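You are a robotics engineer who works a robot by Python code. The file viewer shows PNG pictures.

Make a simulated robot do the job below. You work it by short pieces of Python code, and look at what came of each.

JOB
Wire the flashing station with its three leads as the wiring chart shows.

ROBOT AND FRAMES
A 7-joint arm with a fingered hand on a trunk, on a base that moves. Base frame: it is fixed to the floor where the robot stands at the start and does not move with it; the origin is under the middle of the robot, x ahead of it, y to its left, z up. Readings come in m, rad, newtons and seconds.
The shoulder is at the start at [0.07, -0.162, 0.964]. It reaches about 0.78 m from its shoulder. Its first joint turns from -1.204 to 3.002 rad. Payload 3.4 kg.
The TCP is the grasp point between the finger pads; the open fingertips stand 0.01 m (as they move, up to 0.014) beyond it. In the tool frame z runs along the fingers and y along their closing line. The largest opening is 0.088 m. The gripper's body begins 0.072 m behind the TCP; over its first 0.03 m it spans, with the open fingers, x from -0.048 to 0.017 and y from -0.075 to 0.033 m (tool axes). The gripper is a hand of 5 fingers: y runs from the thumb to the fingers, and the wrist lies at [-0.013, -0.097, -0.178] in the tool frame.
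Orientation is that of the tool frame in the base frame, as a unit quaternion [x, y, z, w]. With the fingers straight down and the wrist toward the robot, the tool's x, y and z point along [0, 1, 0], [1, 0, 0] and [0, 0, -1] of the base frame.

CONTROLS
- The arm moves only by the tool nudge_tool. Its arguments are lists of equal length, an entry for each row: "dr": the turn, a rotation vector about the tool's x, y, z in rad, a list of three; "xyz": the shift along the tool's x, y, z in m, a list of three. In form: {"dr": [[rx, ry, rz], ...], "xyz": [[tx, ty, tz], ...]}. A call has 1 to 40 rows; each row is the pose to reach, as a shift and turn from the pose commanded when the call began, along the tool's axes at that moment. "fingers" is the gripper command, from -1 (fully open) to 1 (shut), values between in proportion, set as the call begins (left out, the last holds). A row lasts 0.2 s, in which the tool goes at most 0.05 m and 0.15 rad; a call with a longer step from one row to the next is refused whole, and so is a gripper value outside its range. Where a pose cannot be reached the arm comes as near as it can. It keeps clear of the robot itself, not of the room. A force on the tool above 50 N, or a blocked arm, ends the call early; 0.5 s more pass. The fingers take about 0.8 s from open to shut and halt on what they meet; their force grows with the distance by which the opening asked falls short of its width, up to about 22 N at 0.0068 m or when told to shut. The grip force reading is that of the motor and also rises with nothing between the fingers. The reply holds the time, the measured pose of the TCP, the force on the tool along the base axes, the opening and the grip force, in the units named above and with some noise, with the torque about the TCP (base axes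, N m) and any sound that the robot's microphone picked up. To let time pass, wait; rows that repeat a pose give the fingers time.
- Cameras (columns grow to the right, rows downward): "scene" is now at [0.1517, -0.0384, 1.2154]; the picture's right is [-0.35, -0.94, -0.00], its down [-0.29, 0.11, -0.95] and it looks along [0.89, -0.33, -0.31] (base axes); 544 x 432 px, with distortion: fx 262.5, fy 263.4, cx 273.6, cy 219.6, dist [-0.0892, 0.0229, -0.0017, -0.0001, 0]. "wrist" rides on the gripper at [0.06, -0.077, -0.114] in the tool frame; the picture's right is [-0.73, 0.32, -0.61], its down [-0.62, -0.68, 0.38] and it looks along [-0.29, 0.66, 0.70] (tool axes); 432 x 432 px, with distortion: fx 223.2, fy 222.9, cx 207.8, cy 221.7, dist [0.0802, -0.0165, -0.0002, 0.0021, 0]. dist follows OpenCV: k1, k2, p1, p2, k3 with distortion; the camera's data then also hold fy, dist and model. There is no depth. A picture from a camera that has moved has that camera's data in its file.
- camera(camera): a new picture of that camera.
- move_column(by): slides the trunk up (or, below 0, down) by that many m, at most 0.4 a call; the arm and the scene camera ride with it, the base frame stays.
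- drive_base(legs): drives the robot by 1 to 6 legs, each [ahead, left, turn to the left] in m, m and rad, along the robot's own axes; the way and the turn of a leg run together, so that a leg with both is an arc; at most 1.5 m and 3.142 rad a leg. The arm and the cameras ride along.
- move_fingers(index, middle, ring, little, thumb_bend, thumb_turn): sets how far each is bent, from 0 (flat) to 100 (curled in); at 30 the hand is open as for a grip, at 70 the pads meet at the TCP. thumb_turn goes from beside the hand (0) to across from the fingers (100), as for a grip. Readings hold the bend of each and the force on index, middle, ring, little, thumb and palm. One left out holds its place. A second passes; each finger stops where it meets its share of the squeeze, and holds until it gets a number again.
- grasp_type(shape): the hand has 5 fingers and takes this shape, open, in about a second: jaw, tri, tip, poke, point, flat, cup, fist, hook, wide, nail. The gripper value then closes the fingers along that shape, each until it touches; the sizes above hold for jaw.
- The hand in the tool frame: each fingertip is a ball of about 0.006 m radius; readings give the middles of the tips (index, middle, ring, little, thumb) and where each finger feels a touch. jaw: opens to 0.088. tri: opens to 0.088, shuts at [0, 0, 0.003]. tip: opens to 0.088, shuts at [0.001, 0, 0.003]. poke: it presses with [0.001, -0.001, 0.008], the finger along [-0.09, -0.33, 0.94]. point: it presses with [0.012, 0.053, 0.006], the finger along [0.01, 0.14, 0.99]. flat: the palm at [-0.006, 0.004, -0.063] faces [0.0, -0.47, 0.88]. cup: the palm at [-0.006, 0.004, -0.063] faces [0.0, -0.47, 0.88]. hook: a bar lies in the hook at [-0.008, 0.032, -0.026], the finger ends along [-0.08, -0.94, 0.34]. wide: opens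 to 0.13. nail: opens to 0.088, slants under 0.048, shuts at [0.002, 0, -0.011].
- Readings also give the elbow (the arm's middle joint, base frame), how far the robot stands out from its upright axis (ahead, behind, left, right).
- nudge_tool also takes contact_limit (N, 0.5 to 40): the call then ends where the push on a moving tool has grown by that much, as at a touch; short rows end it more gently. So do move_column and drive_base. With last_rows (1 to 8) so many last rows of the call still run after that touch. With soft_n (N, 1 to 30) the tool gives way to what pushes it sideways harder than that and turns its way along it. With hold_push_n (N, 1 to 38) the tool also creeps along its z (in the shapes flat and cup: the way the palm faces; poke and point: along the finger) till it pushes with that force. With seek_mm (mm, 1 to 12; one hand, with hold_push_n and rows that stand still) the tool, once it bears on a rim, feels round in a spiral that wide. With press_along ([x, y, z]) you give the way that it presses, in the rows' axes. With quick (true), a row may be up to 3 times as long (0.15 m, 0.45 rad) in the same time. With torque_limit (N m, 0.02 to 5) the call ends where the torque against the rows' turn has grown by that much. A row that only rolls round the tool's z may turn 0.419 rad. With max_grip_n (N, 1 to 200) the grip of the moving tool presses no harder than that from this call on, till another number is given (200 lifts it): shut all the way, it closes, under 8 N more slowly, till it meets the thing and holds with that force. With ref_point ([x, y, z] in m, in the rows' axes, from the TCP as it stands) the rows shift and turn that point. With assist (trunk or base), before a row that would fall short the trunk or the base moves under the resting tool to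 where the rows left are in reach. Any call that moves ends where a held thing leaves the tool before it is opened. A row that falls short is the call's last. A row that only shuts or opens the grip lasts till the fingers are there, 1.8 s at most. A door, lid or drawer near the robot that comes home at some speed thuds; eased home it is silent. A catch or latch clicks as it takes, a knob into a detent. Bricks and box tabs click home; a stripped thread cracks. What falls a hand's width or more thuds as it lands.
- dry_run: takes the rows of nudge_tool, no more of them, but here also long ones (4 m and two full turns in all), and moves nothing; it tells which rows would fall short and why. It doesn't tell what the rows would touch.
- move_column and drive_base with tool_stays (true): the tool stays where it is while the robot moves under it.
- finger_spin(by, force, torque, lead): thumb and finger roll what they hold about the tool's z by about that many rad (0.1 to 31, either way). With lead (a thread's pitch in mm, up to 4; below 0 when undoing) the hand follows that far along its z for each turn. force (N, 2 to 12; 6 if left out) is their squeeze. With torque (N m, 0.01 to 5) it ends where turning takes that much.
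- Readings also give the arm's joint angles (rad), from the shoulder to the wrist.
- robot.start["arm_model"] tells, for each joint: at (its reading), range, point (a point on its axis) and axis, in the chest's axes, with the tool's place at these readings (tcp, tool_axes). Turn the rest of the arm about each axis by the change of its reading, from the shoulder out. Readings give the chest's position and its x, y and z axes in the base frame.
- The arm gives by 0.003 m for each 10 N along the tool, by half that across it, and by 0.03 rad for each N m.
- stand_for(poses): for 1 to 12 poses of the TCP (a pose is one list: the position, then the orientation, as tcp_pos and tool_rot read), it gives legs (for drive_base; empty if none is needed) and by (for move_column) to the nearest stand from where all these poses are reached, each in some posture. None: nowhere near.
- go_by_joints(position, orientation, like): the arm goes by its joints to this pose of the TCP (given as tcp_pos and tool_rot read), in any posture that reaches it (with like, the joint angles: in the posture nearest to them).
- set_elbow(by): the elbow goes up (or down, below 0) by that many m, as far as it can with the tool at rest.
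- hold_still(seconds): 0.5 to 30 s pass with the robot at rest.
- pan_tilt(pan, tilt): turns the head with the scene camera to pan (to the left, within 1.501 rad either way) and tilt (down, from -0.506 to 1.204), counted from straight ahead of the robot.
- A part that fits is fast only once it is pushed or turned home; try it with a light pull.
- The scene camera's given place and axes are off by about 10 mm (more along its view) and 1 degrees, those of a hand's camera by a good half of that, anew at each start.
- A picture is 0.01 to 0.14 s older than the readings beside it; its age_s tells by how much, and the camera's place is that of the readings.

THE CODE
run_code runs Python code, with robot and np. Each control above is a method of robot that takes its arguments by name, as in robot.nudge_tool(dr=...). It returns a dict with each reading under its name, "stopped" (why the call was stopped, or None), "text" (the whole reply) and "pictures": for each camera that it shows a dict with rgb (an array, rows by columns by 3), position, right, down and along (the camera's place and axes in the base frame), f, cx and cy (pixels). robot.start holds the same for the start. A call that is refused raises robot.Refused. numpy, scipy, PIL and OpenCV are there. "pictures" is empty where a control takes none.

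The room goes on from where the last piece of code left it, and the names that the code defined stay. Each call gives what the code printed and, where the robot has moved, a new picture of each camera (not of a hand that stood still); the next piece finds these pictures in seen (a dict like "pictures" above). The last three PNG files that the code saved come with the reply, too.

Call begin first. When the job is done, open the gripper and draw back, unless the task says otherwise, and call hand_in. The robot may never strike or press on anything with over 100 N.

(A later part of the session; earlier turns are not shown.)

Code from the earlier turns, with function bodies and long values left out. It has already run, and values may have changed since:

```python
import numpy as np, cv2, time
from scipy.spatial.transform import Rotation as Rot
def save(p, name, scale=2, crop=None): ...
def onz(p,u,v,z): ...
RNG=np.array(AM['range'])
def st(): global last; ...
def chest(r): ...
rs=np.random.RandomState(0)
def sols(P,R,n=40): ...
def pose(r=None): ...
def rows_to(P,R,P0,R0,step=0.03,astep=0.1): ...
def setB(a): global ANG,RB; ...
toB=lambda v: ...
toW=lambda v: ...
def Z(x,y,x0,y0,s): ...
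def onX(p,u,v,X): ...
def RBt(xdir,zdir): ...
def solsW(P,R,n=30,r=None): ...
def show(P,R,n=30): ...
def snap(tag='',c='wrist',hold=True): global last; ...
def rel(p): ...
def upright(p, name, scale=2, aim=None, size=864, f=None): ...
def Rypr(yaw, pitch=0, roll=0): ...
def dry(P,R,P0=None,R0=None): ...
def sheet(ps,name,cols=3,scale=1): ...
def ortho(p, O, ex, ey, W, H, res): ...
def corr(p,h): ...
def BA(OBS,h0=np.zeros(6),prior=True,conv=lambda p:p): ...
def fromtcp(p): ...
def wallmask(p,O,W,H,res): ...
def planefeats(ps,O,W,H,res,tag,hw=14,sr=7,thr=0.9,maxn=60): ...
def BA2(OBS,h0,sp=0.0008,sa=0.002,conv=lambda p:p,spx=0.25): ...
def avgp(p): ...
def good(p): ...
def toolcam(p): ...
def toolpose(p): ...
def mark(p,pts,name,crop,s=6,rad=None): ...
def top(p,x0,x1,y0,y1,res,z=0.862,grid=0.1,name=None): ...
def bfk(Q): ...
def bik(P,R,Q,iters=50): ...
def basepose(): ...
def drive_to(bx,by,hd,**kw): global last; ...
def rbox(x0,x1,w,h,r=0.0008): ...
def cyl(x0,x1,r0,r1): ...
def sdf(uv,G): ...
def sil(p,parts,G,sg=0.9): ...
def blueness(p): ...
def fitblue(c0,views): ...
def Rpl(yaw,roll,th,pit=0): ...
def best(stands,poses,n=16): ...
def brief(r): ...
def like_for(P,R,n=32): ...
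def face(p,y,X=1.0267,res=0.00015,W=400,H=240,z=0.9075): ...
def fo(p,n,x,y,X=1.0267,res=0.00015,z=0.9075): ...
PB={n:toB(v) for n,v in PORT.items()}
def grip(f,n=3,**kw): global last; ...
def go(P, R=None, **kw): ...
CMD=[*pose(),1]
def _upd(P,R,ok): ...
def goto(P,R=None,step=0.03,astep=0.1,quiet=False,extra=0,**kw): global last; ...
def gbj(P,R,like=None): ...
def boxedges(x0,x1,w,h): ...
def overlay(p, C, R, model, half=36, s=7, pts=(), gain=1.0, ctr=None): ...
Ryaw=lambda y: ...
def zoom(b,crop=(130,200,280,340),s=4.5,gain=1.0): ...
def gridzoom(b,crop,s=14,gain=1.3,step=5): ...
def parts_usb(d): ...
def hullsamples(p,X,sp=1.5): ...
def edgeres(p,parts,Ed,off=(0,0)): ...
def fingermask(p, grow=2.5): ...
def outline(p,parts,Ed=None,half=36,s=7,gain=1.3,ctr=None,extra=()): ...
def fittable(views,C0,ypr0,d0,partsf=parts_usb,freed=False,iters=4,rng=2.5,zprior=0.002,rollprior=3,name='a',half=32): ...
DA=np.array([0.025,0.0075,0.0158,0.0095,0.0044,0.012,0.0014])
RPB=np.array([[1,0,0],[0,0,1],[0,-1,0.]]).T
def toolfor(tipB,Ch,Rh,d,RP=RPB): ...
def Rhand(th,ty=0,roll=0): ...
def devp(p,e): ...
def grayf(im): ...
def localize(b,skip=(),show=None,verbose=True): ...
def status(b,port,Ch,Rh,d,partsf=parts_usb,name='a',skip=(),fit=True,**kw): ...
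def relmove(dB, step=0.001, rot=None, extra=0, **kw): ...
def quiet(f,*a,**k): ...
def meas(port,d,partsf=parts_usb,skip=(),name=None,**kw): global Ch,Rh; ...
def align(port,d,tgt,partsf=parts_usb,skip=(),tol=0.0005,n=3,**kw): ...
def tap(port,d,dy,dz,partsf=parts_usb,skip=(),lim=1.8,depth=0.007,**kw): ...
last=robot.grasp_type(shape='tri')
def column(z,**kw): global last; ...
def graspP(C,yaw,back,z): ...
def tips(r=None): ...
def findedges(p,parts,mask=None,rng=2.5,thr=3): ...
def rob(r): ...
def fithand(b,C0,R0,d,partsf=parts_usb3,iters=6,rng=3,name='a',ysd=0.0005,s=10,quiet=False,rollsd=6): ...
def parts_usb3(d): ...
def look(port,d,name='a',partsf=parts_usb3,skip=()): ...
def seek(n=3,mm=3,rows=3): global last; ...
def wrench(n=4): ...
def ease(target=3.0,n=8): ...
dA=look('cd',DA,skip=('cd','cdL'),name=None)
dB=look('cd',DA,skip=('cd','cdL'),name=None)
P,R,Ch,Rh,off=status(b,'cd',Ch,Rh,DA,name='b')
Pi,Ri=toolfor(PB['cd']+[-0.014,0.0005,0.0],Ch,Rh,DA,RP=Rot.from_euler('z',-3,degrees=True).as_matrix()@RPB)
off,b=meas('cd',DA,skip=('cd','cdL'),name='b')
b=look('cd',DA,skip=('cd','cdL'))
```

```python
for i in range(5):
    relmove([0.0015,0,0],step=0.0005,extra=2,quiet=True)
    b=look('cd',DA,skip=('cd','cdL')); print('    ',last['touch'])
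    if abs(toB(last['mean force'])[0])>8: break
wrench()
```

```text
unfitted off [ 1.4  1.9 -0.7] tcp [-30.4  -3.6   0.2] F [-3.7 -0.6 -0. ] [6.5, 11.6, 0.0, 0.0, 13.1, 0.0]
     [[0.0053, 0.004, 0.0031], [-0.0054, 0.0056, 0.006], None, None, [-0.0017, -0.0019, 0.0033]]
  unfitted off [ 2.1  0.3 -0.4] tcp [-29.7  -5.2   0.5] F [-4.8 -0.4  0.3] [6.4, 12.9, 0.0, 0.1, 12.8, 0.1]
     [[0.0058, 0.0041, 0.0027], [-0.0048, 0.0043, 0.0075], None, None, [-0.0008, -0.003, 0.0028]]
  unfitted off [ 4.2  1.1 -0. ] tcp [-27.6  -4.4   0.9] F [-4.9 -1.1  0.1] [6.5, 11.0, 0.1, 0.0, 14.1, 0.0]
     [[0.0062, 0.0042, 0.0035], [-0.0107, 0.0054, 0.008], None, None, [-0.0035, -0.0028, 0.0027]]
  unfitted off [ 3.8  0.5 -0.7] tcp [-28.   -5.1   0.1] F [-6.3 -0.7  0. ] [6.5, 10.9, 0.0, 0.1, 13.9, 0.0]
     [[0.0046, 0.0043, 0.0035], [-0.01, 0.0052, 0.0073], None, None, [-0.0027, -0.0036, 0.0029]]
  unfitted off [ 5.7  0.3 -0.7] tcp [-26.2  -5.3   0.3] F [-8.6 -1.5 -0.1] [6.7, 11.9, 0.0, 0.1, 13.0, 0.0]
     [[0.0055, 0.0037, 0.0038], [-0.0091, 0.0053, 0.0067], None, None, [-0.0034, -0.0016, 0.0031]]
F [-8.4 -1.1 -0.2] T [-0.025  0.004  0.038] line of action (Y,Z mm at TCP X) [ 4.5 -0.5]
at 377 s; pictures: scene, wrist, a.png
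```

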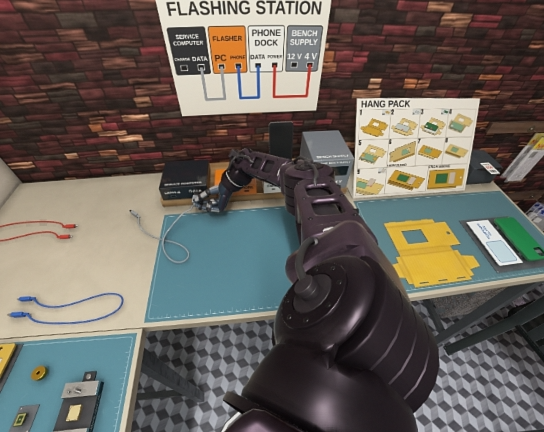

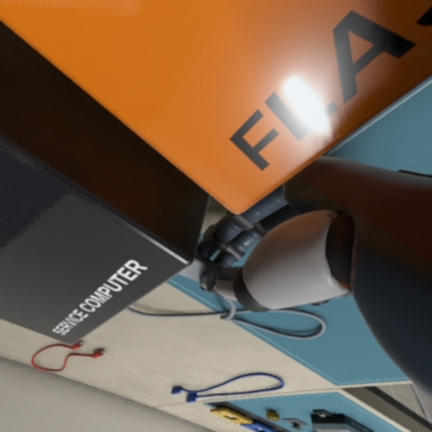

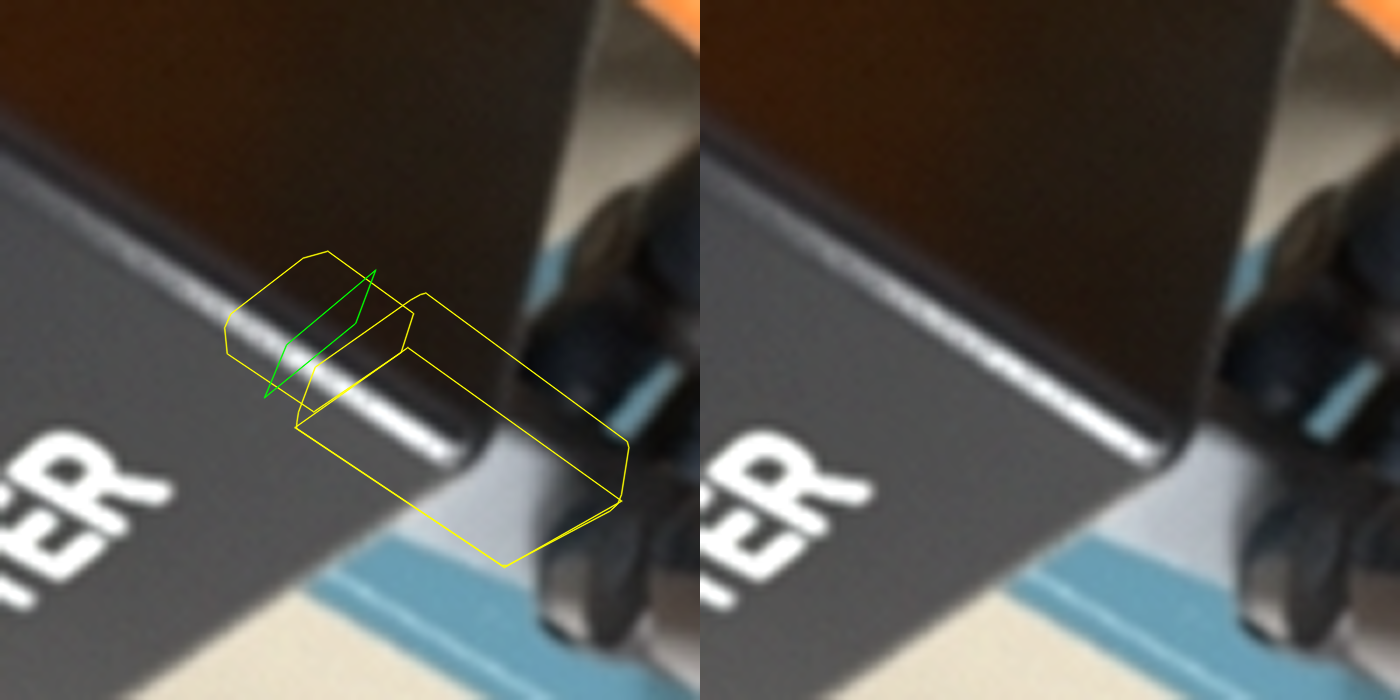

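```python
for i in range(7):
    relmove([-0.002,0,0],step=0.001,extra=2,quiet=True)
    b=look('cd',DA,skip=('cd','cdL'),name=None)
relmove([-0.02,0,0],step=0.004)
b=snap('held'); P,R,Ch,Rh,off=status(b,'cd',Ch,Rhand(3,-8,8),DA,name='b',rng=4); tips()
```

```text
unfitted off [ 5.   0.7 -0.7] tcp [-26.9  -4.7   0.2] F [-5.  -0.5 -0.1] [6.9, 11.1, 0.1, 0.1, 13.4, 0.0]
  unfitted off [ 4.  -0.1  0. ] tcp [-27.9  -5.5   0.9] F [-2.2 -0.1  0.1] [7.2, 9.6, 0.0, 0.1, 13.3, 0.0]
  unfitted off [2.7 1.  0.3] tcp [-29.2  -4.4   1.1] F [-0.3 -0.2  0.3] [7.7, 8.0, 0.0, 0.0, 13.8, 0.1]
  unfitted off [ 1.7 -0.   0.2] tcp [-30.2  -5.4   1. ] F [-0.3  0.2 -0.1] [7.7, 7.9, 0.1, 0.1, 13.8, 0.0]
  unfitted off [-0.9  1.1  0.7] tcp [-32.8  -4.3   1.6] F [-0.1  0.1 -0.4] [7.7, 8.0, 0.0, 0.0, 13.8, 0.1]
  unfitted off [-3.9  0.9  0.6] tcp [-35.8  -4.5   1.4] F [ 0.1 -0.3 -0. ] [7.8, 7.0, 0.1, 0.0, 13.1, 0.0]
  unfitted off [-4.7  0.9 -0.1] tcp [-36.6  -4.5   0.7] F [ 0.1  0.  -0.2] [7.9, 6.9, 0.1, 0.1, 13.0, 0.0]
t 388.0 B [0.9687 0.4498 0.9097] F [0.4 0.4 0.3] open 0.0 ff [7.8, 6.8, 0.0, 0.0, 12.9, 0.0] q [ 0.6   1.19 -0.95  1.05 -0.87  0.79 -1.28] elbow [0.76 0.15 1.15] stopped None
   >> touch: [[0.0061, 0.0038, 0.0029], [-0.0083, 0.0041, 0.008], -, -, [-0.0021, -0.0027, 0.004]]
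feat [] shift B [0. 0. 0.] left []
C [0.0234 0.     0.012 ] tip [0.0327 0.0005 0.0139] theta 11.5 toward +y 2.6 roll 21.4 pinch in plug [-0.0265 -0.0001  0.0033] sd [0.3 0.6 0.9 0.9 1.8 1.5] rms 0.74
tip - port (mm) [-24.6   8.2  -2.7] yaw 9.6 pitch up -8.1 wide axis [ 0.133 -0.967 -0.216]
   tips [[0.0072, 0.0069, 0.0041], [-0.0089, 0.0051, 0.0029], [-0.0038, -0.0062, 0.0024]] gf 12.9
at 388 s; pictures: scene, wrist, b.png
```

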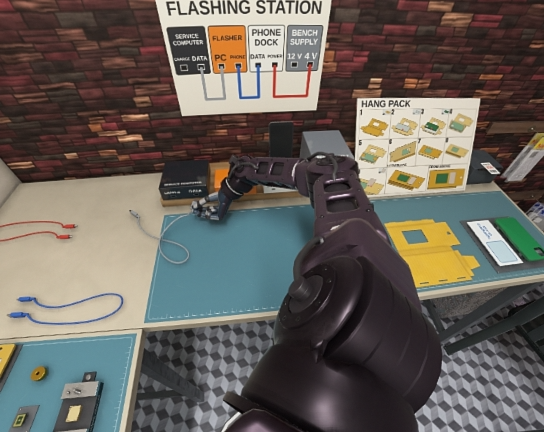

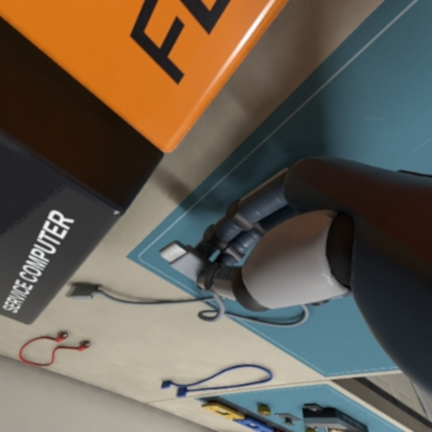

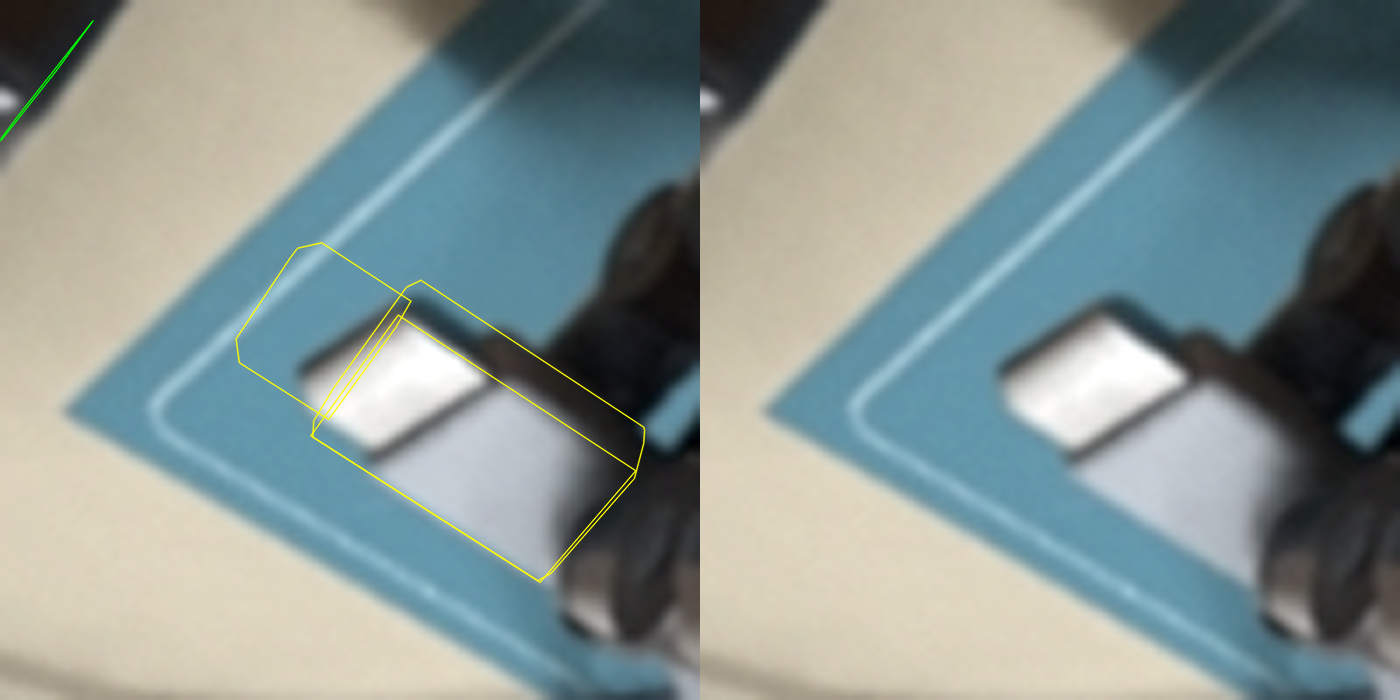

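```python
grip(1.0,4,max_grip_n=10)
go([0.91,0.45,0.95],CMD[1],step=0.015)
b=snap('held'); tips()
for th,ty,ro in [(-5,-5,20),(0,-10,25),(-10,0,15)]:
    t=np.radians(th); C0=np.array([0.0155,-0.002,0.005])
    Ch,Rh=fithand(b,C0,Rhand(th,ty,-ro),DA,rng=4,iters=8,rollsd=20,name='a')
```

```text
t 389.4 B [0.9687 0.45   0.9095] F [ 0.2 -0.3  0.2] open 0.0 ff [7.2, 7.3, 0.1, 0.0, 10.2, 0.0] q [ 0.6   1.19 -0.95  1.04 -0.87  0.8  -1.28] elbow [0.76 0.15 1.15] stopped None
   >> touch: [[0.0064, 0.0038, 0.0025], [-0.0042, 0.0036, 0.0066], -, -, [-0.0006, -0.0029, 0.0038]]
t 391.1 B [0.9098 0.4495 0.9508] F [0.  0.8 0.1] open 0.0 ff [6.0, 6.3, 0.0, 0.0, 9.8, 0.0] q [ 0.53  1.42 -1.    1.52 -0.93  0.56 -1.01] elbow [0.76 0.1  1.2 ] stopped None
   >> touch: [[0.0058, 0.0043, 0.0015], [-0.0035, 0.004, 0.0084], -, -, [0.0003, -0.0025, 0.0048]]
   tips [[0.0084, 0.0063, 0.0039], [-0.0065, 0.0042, 0.0041], [-0.0019, -0.0062, 0.0025]] gf 10.1
C [ 0.0149 -0.0025  0.0085] tip [ 0.0244 -0.0033  0.0096] theta 6.4 toward +y -4.3 roll 26.8 pinch in plug [-0.0157  0.0001  0.0032] sd [0.3 0.4 0.7 1.2 1.6 2.1] rms 0.69
C [ 0.0187 -0.0068  0.0016] tip [ 0.0273 -0.0093 -0.0014] theta -19.3 toward +y -15.6 roll 28.3 pinch in plug [-0.0197  0.0007  0.0043] sd [0.4 0.5 0.8 1.2 1.3 1.8] rms 0.52
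C [ 0.015  -0.0026  0.0085] tip [ 0.0244 -0.0033  0.0095] theta 6.3 toward +y -4.4 roll 26.8 pinch in plug [-0.0157  0.0001  0.0032] sd [0.3 0.4 0.7 1.2 1.7 2. ] rms 0.69
at 392 s; pictures: scene, wrist, a.png
```

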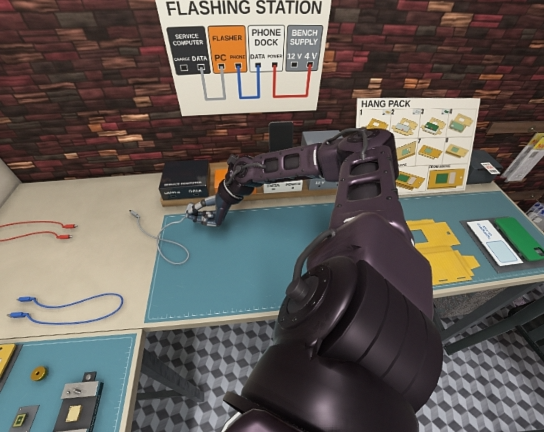

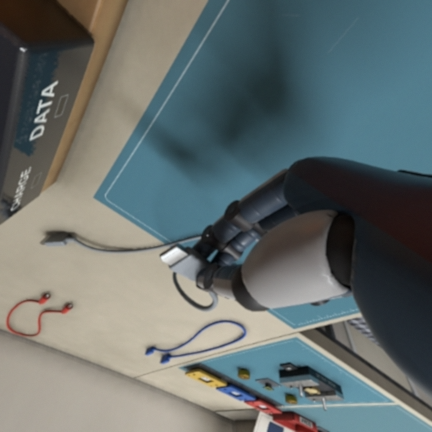

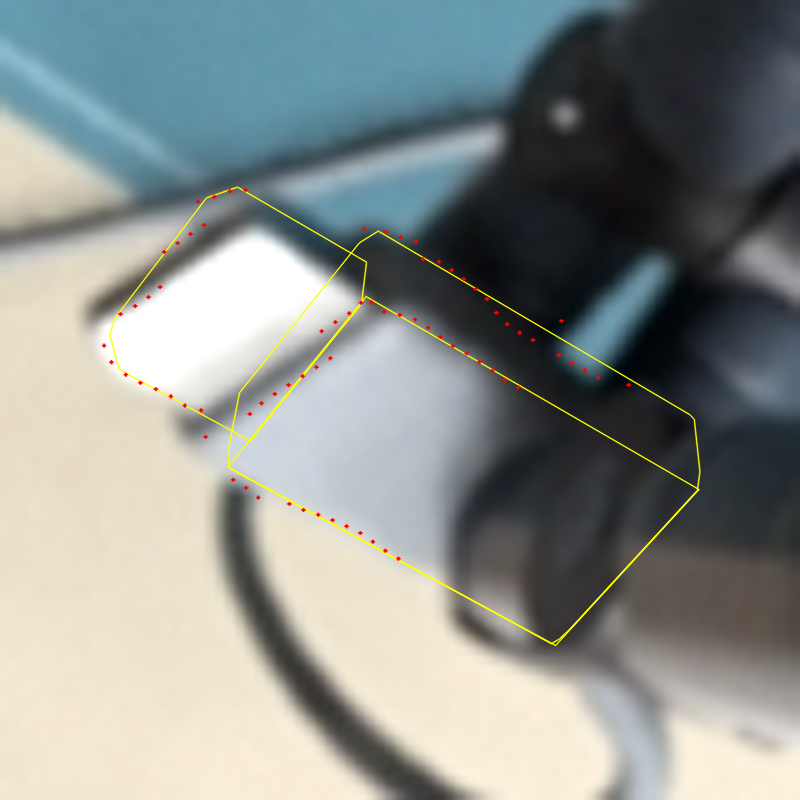

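```python
Ch,Rh=fithand(b,np.array([0.0187,-0.0068,0.0016]),Rhand(-19,-15,-28),DA,rng=3,iters=6,rollsd=20,name='a')
print(Rh)
def tool_on_edge(yaw,Rh): return Ryaw(yaw)@Rh.T
bp=basepose()
for pos in ([0.88,0.50,0.875],[0.85,0.40,0.875]):
    poses=[];lab=[]
    for yaw in (50,70,90,110):
        poses+=[(pos,tool_on_edge(yaw,Rh)),(pos,tool_on_edge(yaw,Rhand(0,-10,-15))),(pos,Rpl(yaw,0,28))]
    M,QQ=best([(bp[0],bp[1],bp[2],z) for z in (1.25,1.33)],poses,16)
    print(pos); print(np.round(M.reshape(2,4,3),2))
```

```text
C [ 0.0188 -0.007   0.0013] tip [ 0.0274 -0.0096 -0.0019] theta -20.3 toward +y -16.0 roll 28.6 pinch in plug [-0.0199  0.0007  0.0044] sd [0.4 0.5 0.8 1.1 1.2 1.6] rms 0.52
[[ 0.9013 -0.3975 -0.1723]
 [-0.2763 -0.8337  0.4781]
 [-0.3337 -0.3833 -0.8612]]
[0.88, 0.5, 0.875]
[[[-1.    0.04  0.1 ]
  [-1.    0.01  0.22]
  [-1.    0.24  0.5 ]
  [ 0.32  0.05  0.31]]

 [[-1.    0.02  0.21]
  [-1.    0.08  0.04]
  [ 0.08  0.15  0.62]
  [ 0.39  0.51  0.3 ]]]
[0.85, 0.4, 0.875]
[[[-1.   -1.    0.02]
  [-1.   -1.   -1.  ]
  [-1.    0.21  0.  ]
  [ 0.34  0.24  0.4 ]]

 [[ 0.08  0.01  0.13]
  [ 0.    0.    0.02]
  [ 0.24  0.36 -1.  ]
  [ 0.43 -1.    0.4 ]]]
at 392 s; pictures: a.png
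```

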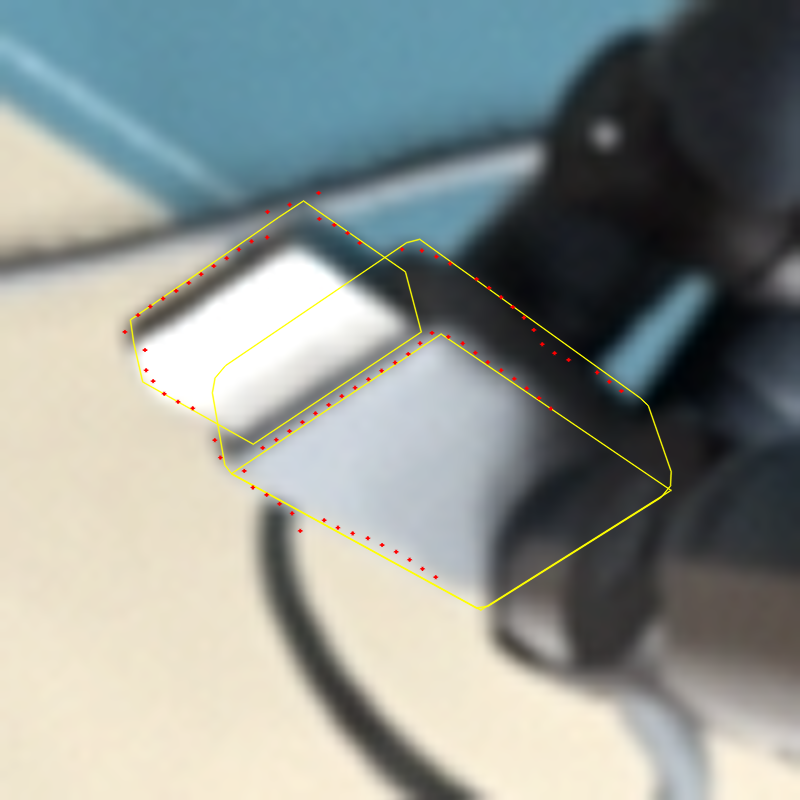

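```python
Rs=tool_on_edge(105,Rhand(-12,-14,-22))
go([0.89,0.44,0.96],Rpl(40,55,10),step=0.015,astep=0.08)
column(1.33,tool_stays=True)
print(dry(toW([0.89,0.42,0.92]),Rs))
go([0.89,0.42,0.92],Rs,step=0.015,astep=0.08)
b=snap('held'); tips()
C2,R2=fithand(b,Ch,Rh,DA,partsf=parts_usb,rng=3,iters=6,rollsd=20,name='a')
```

```text
t 394.0 B [0.8904 0.4406 0.9604] F [-0.6 -0.5  0.2] open 0.0 ff [7.2, 4.0, 0.2, 0.0, 9.3, 0.0] q [ 0.8   1.35 -1.    1.53 -1.48  1.13 -1.1 ] elbow [0.77 0.13 1.2 ] stopped None
   >> touch: [[0.0068, 0.0041, 0.0026], [-0.0039, 0.0001, 0.0028], -, -, [-0.0001, -0.0015, 0.003]]
t 395.8 B [0.8902 0.4407 0.9582] F [ 0.7 -0.  -0.9] open 0.0 ff [8.1, 4.8, 0.1, 0.1, 9.1, 0.1] q [ 0.71  1.24 -1.09  1.37 -1.48  0.96 -1.21] elbow [0.77 0.15 1.24] stopped None
   >> touch: [[0.0058, 0.0042, 0.0036], [-0.0037, 0.0012, 0.0039], -, -, [0.0002, -0.0021, 0.0035]]
chest 1.3279
every row is in reach
fingertips at the last pose, as now bent (base frame): [[0.944, -0.317, 0.92], [0.929, -0.323, 0.92], [0.905, -0.308, 0.973], [0.896, -0.313, 0.977], [0.929, -0.313, 0.918]]
t 401.0 B [0.8907 0.4206 0.9203] F [-0.3 -0.1 -0.8] open 0.0 ff [8.0, 3.3, 0.1, 0.1, 9.5, 0.0] q [ 1.44  0.78 -2.54  1.7  -2.69  1.42 -0.55] elbow [0.78 0.3  1.28] stopped None
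   >> touch: [[0.0058, 0.0042, 0.003], [-0.0055, 0.0009, 0.0026], -, -, [-0.0011, -0.0009, 0.0035]]
   tips [[0.0088, 0.006, 0.0046], [-0.0084, 0.0036, 0.0035], [-0.0019, -0.0042, 0.0021]] gf 10.2
C [ 0.0199 -0.0147 -0.0071] tip [ 0.0265 -0.0195 -0.012 ] theta -36.8 toward +y -30.7 roll 21.4 pinch in plug [-0.0268 -0.0003  0.0043] sd [0.4 0.8 1.3 1.  1.1 0.8] rms 0.79
at 402 s; pictures: scene, wrist, a.png
```

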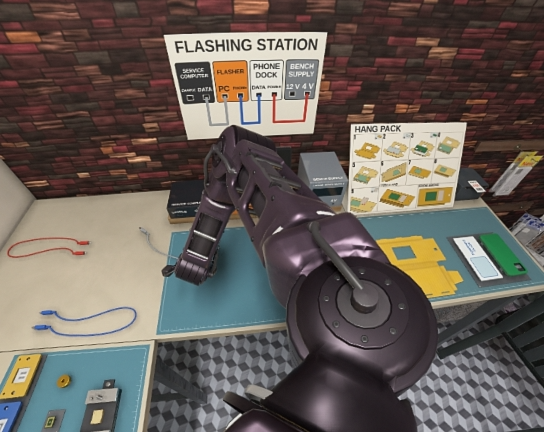

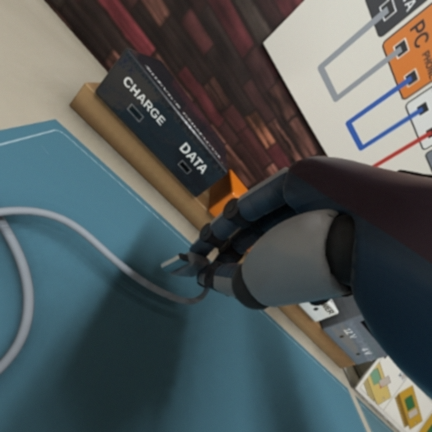

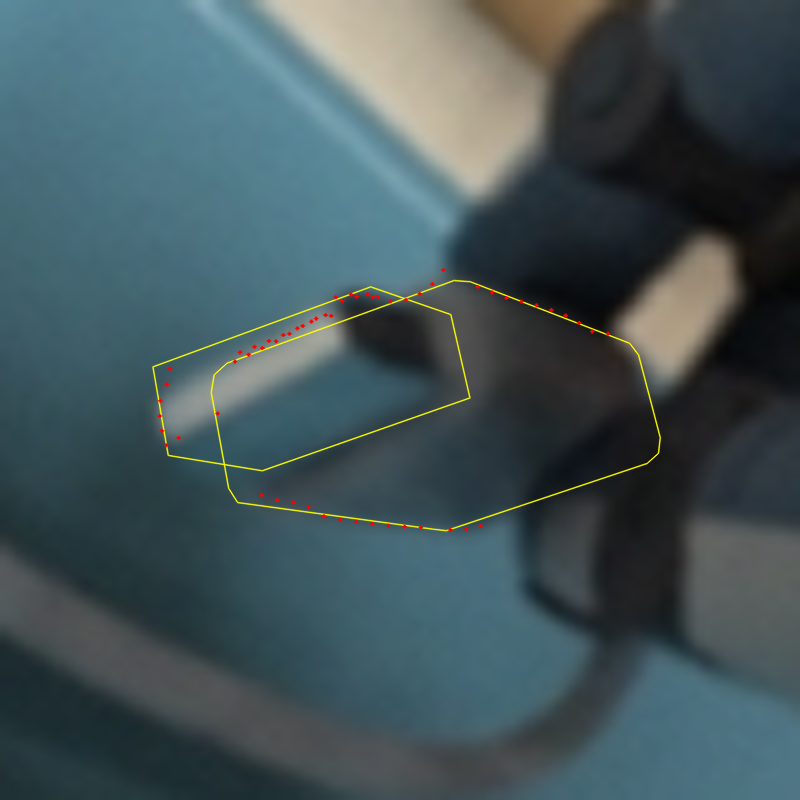

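```python
go([0.89,0.42,0.888],Rs,step=0.008)
go([0.89,0.42,0.869],Rs,step=0.001,contact_limit=2.0)
grip(1.0,4,max_grip_n=4)
go([0.89,0.42,0.869],Rs,step=0.001,contact_limit=1.5)
b=snap('put'); save(zoom(b,s=5,gain=1.6),'a',1); tips()
```

```text
t 403.7 B [0.8908 0.4192 0.8883] F [-0.6 -0.3 -0.2] open 0.0 ff [10.4, 5.1, 0.0, 0.0, 10.5, 0.0] q [ 1.34  0.73 -2.52  1.59 -2.71  1.38 -0.5 ] elbow [0.78 0.32 1.25] stopped None
   >> touch: [[0.005, 0.005, 0.0025], [-0.0048, 0.0008, 0.004], -, -, [-0.001, -0.0009, 0.0026]]
t 406.7 B [0.889  0.4218 0.8797] F [-0.1  0.9  1.7] open 0.0 ff [10.8, 6.8, 0.1, 0.0, 9.6, 0.0] q [ 1.31  0.71 -2.51  1.55 -2.71  1.36 -0.5 ] elbow [0.77 0.32 1.24] stopped stopped in row 13: the force on the tool changed by as much as was asked; the commanded pose now lies on the row's line, as far along as the tool got
   >> touch: [[0.0047, 0.0046, 0.0042], [-0.0029, 0.0014, 0.0042], -, -, [-0.0004, -0.0013, 0.0026]]
   >> stopped in row 13: the force on the tool changed by as much as was asked; the commanded pose now lies on the row's line, as far along as the tool got
t 408.0 B [0.89   0.4201 0.8797] F [0.7 0.2 2. ] open 0.0 ff [5.3, 3.3, 0.0, 0.0, 4.4, 0.1] q [ 1.31  0.71 -2.51  1.55 -2.71  1.36 -0.5 ] elbow [0.77 0.32 1.25] stopped None
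   >> touch: [[0.0065, 0.0036, 0.004], [-0.0036, 0.0018, 0.0039], -, -, [0.0, -0.0008, 0.0035]]
t 409.3 B [0.8913 0.4191 0.8791] F [0.9 0.3 2.2] open 0.0 ff [5.6, 3.2, 0.0, 0.1, 4.8, 0.1] q [ 1.31  0.71 -2.51  1.55 -2.71  1.36 -0.5 ] elbow [0.77 0.32 1.25] stopped stopped in row 4: the force on the tool changed by as much as was asked; the commanded pose now lies on the row's line, as far along as the tool got
   >> touch: [[0.0073, 0.0052, 0.0033], [-0.0037, 0.0021, 0.0038], -, -, [0.0017, -0.0011, 0.0027]]
   >> stopped in row 4: the force on the tool changed by as much as was asked; the commanded pose now lies on the row's line, as far along as the tool got
   tips [[0.009, 0.0078, 0.0041], [-0.0065, 0.0054, 0.003], [-0.002, -0.0046, 0.0021]] gf 3.6
at 410 s; pictures: scene, wrist, a.png
```

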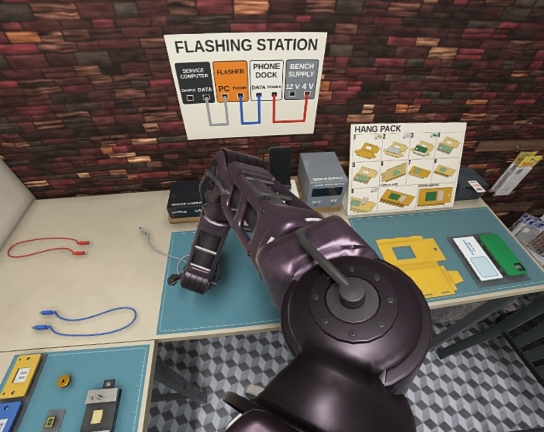

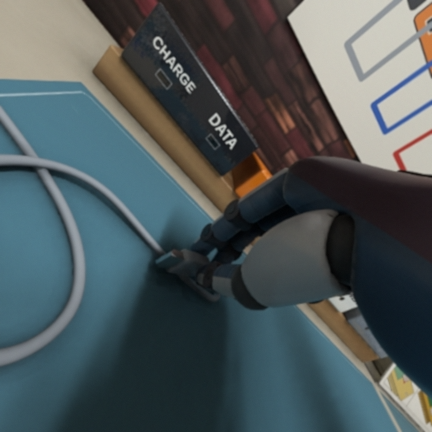

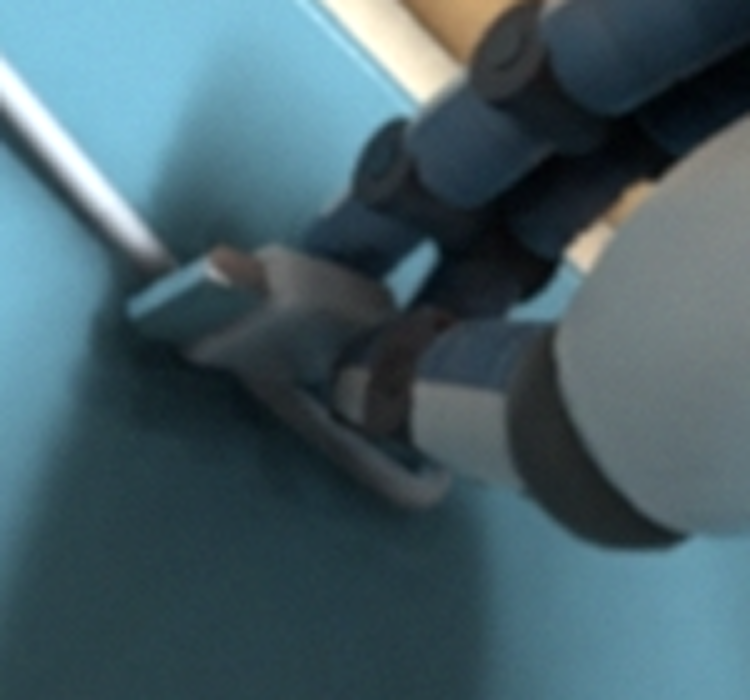

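```python
grip(1.0,2,max_grip_n=6)
go([0.895,0.42,0.892],Rs,step=0.005)
Rs2=tool_on_edge(100,Rhand(-12,-14,-22))
go([0.935,0.41,0.888],Rs2,step=0.008)
go([0.935,0.41,0.872],Rs2,step=0.001,contact_limit=2.0)
b=snap('put'); save(zoom(b,s=5,gain=1.6),'a',1); tips()
```

```text
t 410.5 B [0.8912 0.4191 0.879 ] F [ 0.8 -0.3  2. ] open 0.0 ff [6.5, 2.1, 0.0, 0.1, 6.4, 0.1] q [ 1.31  0.71 -2.51  1.54 -2.7   1.36 -0.51] elbow [0.77 0.32 1.25] stopped None
   >> touch: [[0.0057, 0.004, 0.0022], [-0.0036, 0.0016, 0.003], -, -, [-0.001, -0.0009, 0.0031]]
t 411.5 B [0.892  0.4217 0.893 ] F [-0.5  1.2 -0.1] open 0.0 ff [6.2, 1.7, 0.1, 0.1, 6.7, 0.0] q [ 1.35  0.74 -2.52  1.58 -2.7   1.36 -0.53] elbow [0.78 0.32 1.26] stopped None
   >> touch: [[0.0054, 0.0036, 0.003], [-0.0039, 0.0018, 0.0029], -, -, [-0.0006, -0.0011, 0.0031]]
t 413.2 B [0.9355 0.4109 0.8861] F [ 0.3 -0.5 -0.1] open 0.0 ff [6.1, 1.7, 0.1, 0.1, 6.5, 0.0] q [ 1.3   0.77 -2.43  1.41 -2.66  1.26 -0.63] elbow [0.77 0.3  1.25] stopped None
   >> touch: [[0.0057, 0.0035, 0.0026], [-0.0039, 0.0006, 0.0029], -, -, [0.0003, -0.0009, 0.0026]]
t 416.1 B [0.9354 0.4113 0.8774] F [0.4 0.1 1.8] open 0.0 ff [6.6, 2.6, 0.0, 0.0, 6.0, 0.0] q [ 1.27  0.75 -2.43  1.37 -2.66  1.24 -0.62] elbow [0.77 0.31 1.24] stopped stopped in row 12: the force on the tool changed by as much as was asked; the commanded pose now lies on the row's line, as far along as the tool got
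   >> touch: [[0.0054, 0.0042, 0.0031], [-0.0046, 0.0029, 0.0039], -, -, [0.0003, -0.001, 0.0034]]
   >> stopped in row 12: the force on the tool changed by as much as was asked; the commanded pose now lies on the row's line, as far along as the tool got
   tips [[0.0079, 0.0072, 0.004], [-0.0084, 0.004, 0.0029], [-0.0019, -0.0051, 0.002]] gf 5.8
at 417 s; pictures: scene, wrist, a.png
```

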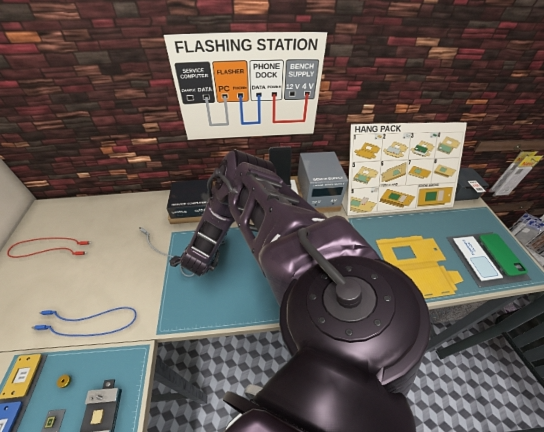

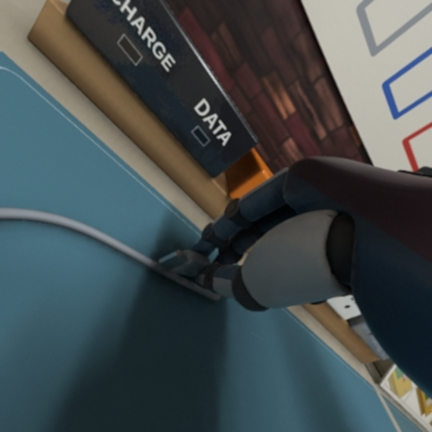

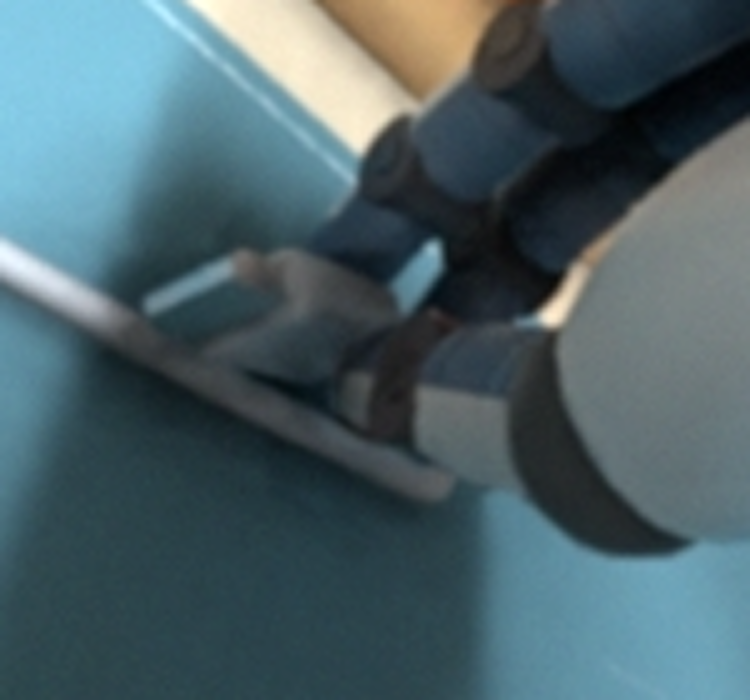

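```python
for yaw in (60,70,80):
    for h_ in ((-5,-14,-15),(0,-14,-10),(5,-14,-10)):
        print(yaw,h_,dry(toW([0.94,0.41,0.878]),tool_on_edge(yaw,Rhand(*h_)))[:90].split('\n')[0])
```

```text
60 (-5, -14, -15) every row is in reach
60 (0, -14, -10) every row is in reach
60 (5, -14, -10) every row is in reach
70 (-5, -14, -15) every row is in reach
70 (0, -14, -10) every row is in reach
70 (5, -14, -10) every row is in reach
80 (-5, -14, -15) every row is in reach
80 (0, -14, -10) every row is in reach
80 (5, -14, -10) every row is in reach
at 417 s; pictures: scene, wrist
```

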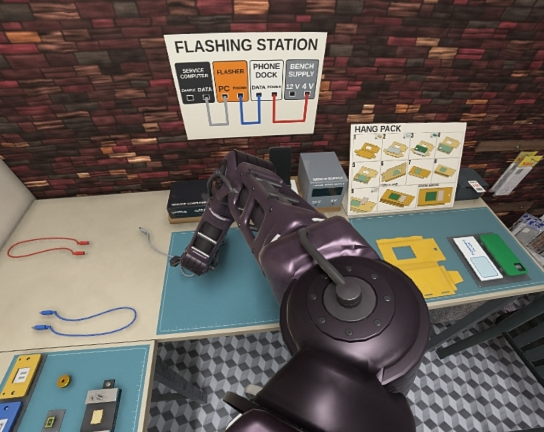

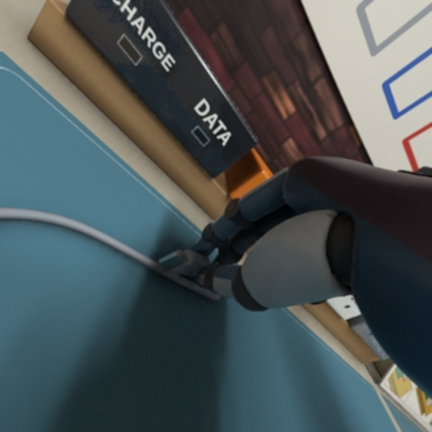

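```python
Rs3=tool_on_edge(55,Rhand(-6,-14,-15))
go([0.937,0.41,0.885],Rs2,step=0.004)
go([0.94,0.405,0.885],Rs3,step=0.008,astep=0.06)
go([0.94,0.405,0.872],Rs3,step=0.001,contact_limit=2.0)
b=snap('put'); tips()
grip(0.8,3); b2_=snap('put')
grip(0.6,2,max_grip_n=200); b3_=snap('put')
go([0.935,0.40,0.90],Rs3,step=0.006)
go([0.925,0.38,0.92],Rpl(60,0,25),step=0.01); k1=snap('grey')
sheet([zoom(x,(110,200,270,340),3.5,1.6) for x in (b,b2_,b3_,k1)],'a',2)
```

```text
t 417.5 B [0.9368 0.4092 0.8859] F [-0.1  1.  -0.4] open 0.0 ff [5.9, 2.2, 0.1, 0.0, 6.2, 0.2] q [ 1.29  0.77 -2.43  1.4  -2.66  1.26 -0.62] elbow [0.77 0.3  1.25] stopped None
   >> touch: [[0.0061, 0.0039, 0.0037], [-0.0041, 0.0011, 0.0028], -, -, [-0.0005, -0.0023, 0.0023]]
t 420.6 B [0.9394 0.4042 0.8834] F [ 0.1 -0.4  0.8] open 0.0 ff [5.8, 3.7, 0.0, 0.1, 5.6, 0.0] q [ 1.18  0.63 -2.13  0.9  -2.05  1.4  -0.68] elbow [0.75 0.34 1.22] stopped None
   >> touch: [[0.0054, 0.0037, 0.0032], [-0.0032, 0.0012, 0.0038], -, -, [0.0003, -0.002, 0.0031]]
t 423.3 B [0.9404 0.4062 0.8757] F [ 0.6 -0.2  1.6] open 0.0 ff [6.5, 2.2, 0.0, 0.0, 6.8, 0.0] q [ 1.16  0.6  -2.13  0.84 -2.04  1.38 -0.7 ] elbow [0.75 0.34 1.21] stopped stopped in row 11: the force on the tool changed by as much as was asked; the commanded pose now lies on the row's line, as far along as the tool got
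   >> touch: [[0.0055, 0.0042, 0.0028], [-0.0049, 0.0007, 0.004], -, -, [-0.0005, -0.0015, 0.0035]]
   >> stopped in row 11: the force on the tool changed by as much as was asked; the commanded pose now lies on the row's line, as far along as the tool got
   tips [[0.0079, 0.0072, 0.004], [-0.0073, 0.0044, 0.0027], [-0.0027, -0.0051, 0.0017]] gf 6.1
t 425.4 B [0.9393 0.4043 0.8762] F [-0.1  0.1  0.9] open 0.0094 ff [0.7, 1.2, 0.0, 0.1, 0.0, 0.0] q [ 1.16  0.6  -2.13  0.84 -2.04  1.38 -0.7 ] elbow [0.75 0.34 1.21] stopped None
   >> touch: [[0.0042, 0.0106, 0.0035], [-0.0054, 0.0077, 0.0101], -, -, -]
t 427.2 B [0.9395 0.4043 0.8759] F [-0.1 -0.1  0.4] open 0.0171 ff [0.0, 0.0, 0.0, 0.1, 0.0, 0.0] q [ 1.16  0.6  -2.13  0.84 -2.04  1.38 -0.7 ] elbow [0.75 0.34 1.21] stopped None
t 429.0 B [0.9336 0.3978 0.9016] F [ 0.5 -0.2 -0.4] open 0.017 ff [0.1, 0.0, 0.0, 0.0, 0.0, 0.1] q [ 1.26  0.68 -2.2   1.04 -2.03  1.43 -0.62] elbow [0.76 0.33 1.24] stopped None
t 431.1 B [0.924  0.38   0.9207] F [0.4 0.9 0.7] open 0.017 ff [0.0, 0.1, 0.1, 0.0, 0.1, 0.0] q [ 1.3   1.19 -2.19  1.72 -2.79  1.06 -0.21] elbow [0.78 0.18 1.28] stopped None
at 432 s; pictures: scene, wrist, a.png
```

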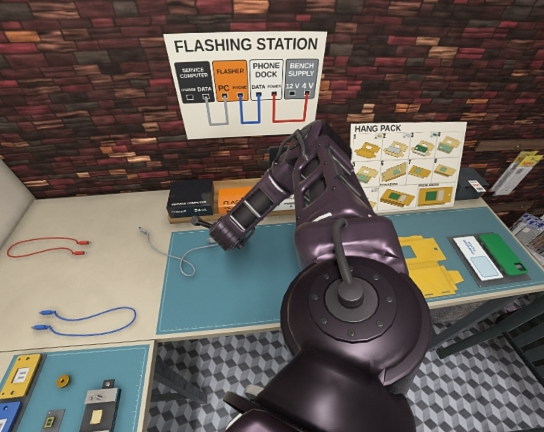

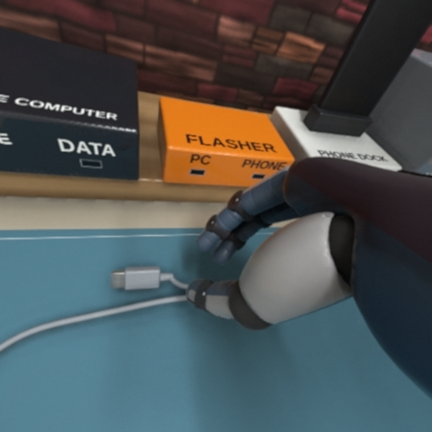

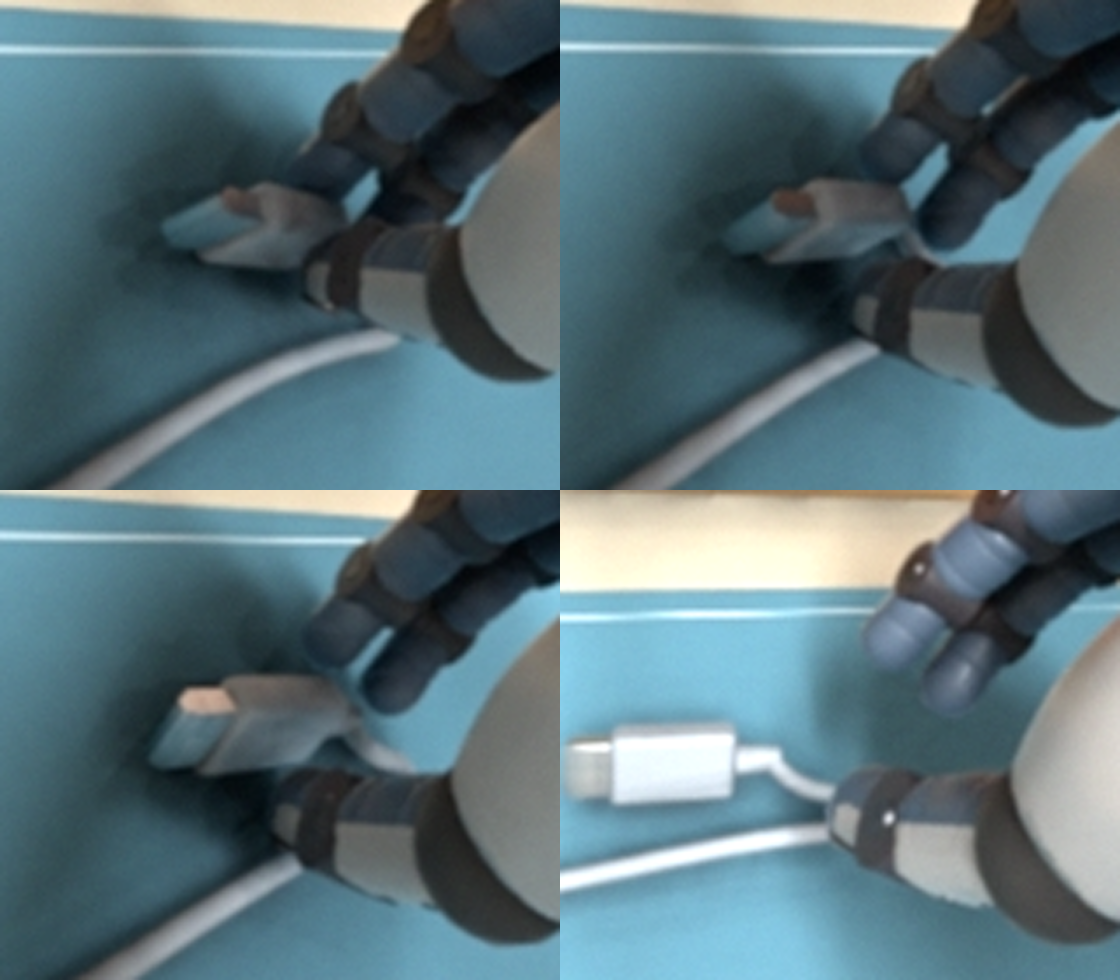

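```python
print(toB(onz(good(k1),126,279,0.869)),toB(onz(good(k1),160,278,0.869)))
go([0.935,0.385,0.905],Rpl(88,0,20),step=0.01); k2=snap('grey')
c0=toB(onz(good(k1),126,279,0.869))
Ck,ypr,_=fittable([k1,k2],c0,[88,0,20],DA,rng=3,iters=6,rollprior=20)
top(good(k1),0.85,1.0,0.33,0.5,0.00025,0.864,0.02,'b');
```

```text
[0.9429 0.4267 0.869 ] [0.9413 0.4019 0.869 ]
would fall short: row 3 (row 3: joint 5 at its end (1 is at the shoulder); short by 0.006 m and 0.122 rad; another posture of the arm reaches the last pose; with assist the robot looks for a place from which the rows are in reach)
fingertips at the last pose, as now bent (base frame): [[0.958, -0.377, 0.903], [0.947, -0.387, 0.899], [0.911, -0.393, 0.941], [0.903, -0.399, 0.943], [0.93, -0.36, 0.901]]
Traceback (most recent call last):
  File "code96", line 3, in <module>
    go([0.935,0.385,0.905],Rpl(88,0,20),step=0.01); k2=snap('grey')
    ~~^^^^^^^^^^^^^^^^^^^^^^^^^^^^^^^^^^^^^^^^^^^^
  File "code40", line 9, in go
    if not t.startswith('every'): print(t); raise RuntimeError('not in reach')
                                            ^^^^^^^^^^^^^^^^^^^^^^^^^^^^^^^^^^
RuntimeError: not in reach
at 432 s; pictures: scene, wrist
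```

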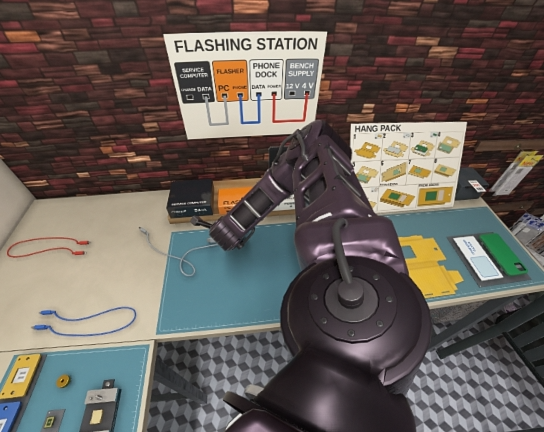

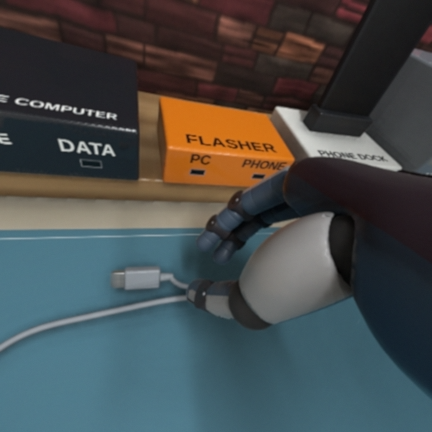

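```python
def likes(P,R,n=40):
    cp,cR=chest(last); Ps=np.tile(cR.T@(toW(P)-cp),(n,1)); Rs_=np.tile(cR.T@R,(n,1,1))
    Q=np.array([1.0,0.9,-1.4,1.5,-1.0,0.0,-1.0])+rs.randn(n,7)*np.array([.5,.4,.6,.2,1.4,.8,1.4]); Q=np.clip(Q,RNG[:,0],RNG[:,1])
    Q,m,pts=bik(Ps,Rs_,Q,70); o=np.argsort(-m); out=[]
    for i in o:
        if m[i]<0 or any(np.abs(Q[i]-q).max()<0.5 for q in out): continue
        out.append(Q[i]); print(round(m[i],2),np.round(Q[i],2),'elbow',np.round(toB(cp+cR@pts[i,3]),2))
        if len(out)>=5: break
    return out
L_=likes([0.942,0.412,0.873],Rpl(87,0,28))
```

```text
0.86 [ 0.25  1.08 -0.83  1.38  0.14 -0.56  2.14] elbow [0.73 0.14 1.18]
0.8 [ 0.01  0.87 -0.29  1.38  0.26 -0.62  1.62] elbow [0.69 0.13 1.12]
0.67 [ 0.    0.51  0.22  1.38  0.31 -0.74  0.98] elbow [0.63 0.17 1.06]
0.04 [-0.01  0.57  0.15  1.38 -2.83  0.72 -2.06] elbow [0.64 0.16 1.07]
0.03 [ 1.32  1.02 -2.52  1.38 -0.2  -0.58 -2.98] elbow [0.79 0.23 1.26]
at 432 s; pictures: none, as the robot has not moved
```

```python
go([0.90,0.39,0.96],Rpl(50,0,25))
gbj(toW([0.92,0.39,0.96]),Rpl(87,0,28),like=[0.3,1.3,-0.85,1.7,0.14,-0.7,2.1])
go([0.935,0.385,0.905],Rpl(87,0,28),step=0.01); k2=snap('grey')
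c0=toB(onz(good(k1),126,279,0.869))
Ck,ypr,_=fittable([k1,k2],c0,[87,0,20],DA,rng=3,iters=6,rollprior=20)
top(good(k1),0.85,1.0,0.33,0.5,0.00025,0.864,0.02,'b');
```

```text
t 432.4 B [0.901  0.3896 0.9599] F [0.2 0.6 0. ] open 0.017 ff [0.0, 0.1, 0.0, 0.0, 0.0, 0.0] q [ 1.36  1.19 -2.12  1.88 -2.64  1.33 -0.17] elbow [0.79 0.19 1.29] stopped None
t 436.1 B [0.9205 0.3888 0.9603] F [ 0.2 -0.4  0.4] open 0.017 ff [0.0, 0.0, 0.1, 0.0, 0.1, 0.0] q [ 0.21  1.4  -0.85  1.79  0.22 -0.71  2.3 ] elbow [0.75 0.1  1.26] stopped None
t 437.6 B [0.9335 0.3855 0.9059] F [-0.3  0.6  0.2] open 0.017 ff [0.0, 0.1, 0.1, 0.1, 0.0, 0.1] q [ 0.19  1.25 -0.86  1.57  0.12 -0.59  2.28] elbow [0.74 0.11 1.22] stopped None
C [0.9452 0.4276 0.8634] ypr [88.1545 -2.4775  9.9586] dims [24.9998  7.4983 15.7987  9.5011  4.4017 12.0012  1.3995] off [-0.2  0.5  0.3  0. ]
at 438 s; pictures: scene, wrist, a.png, b.png
```

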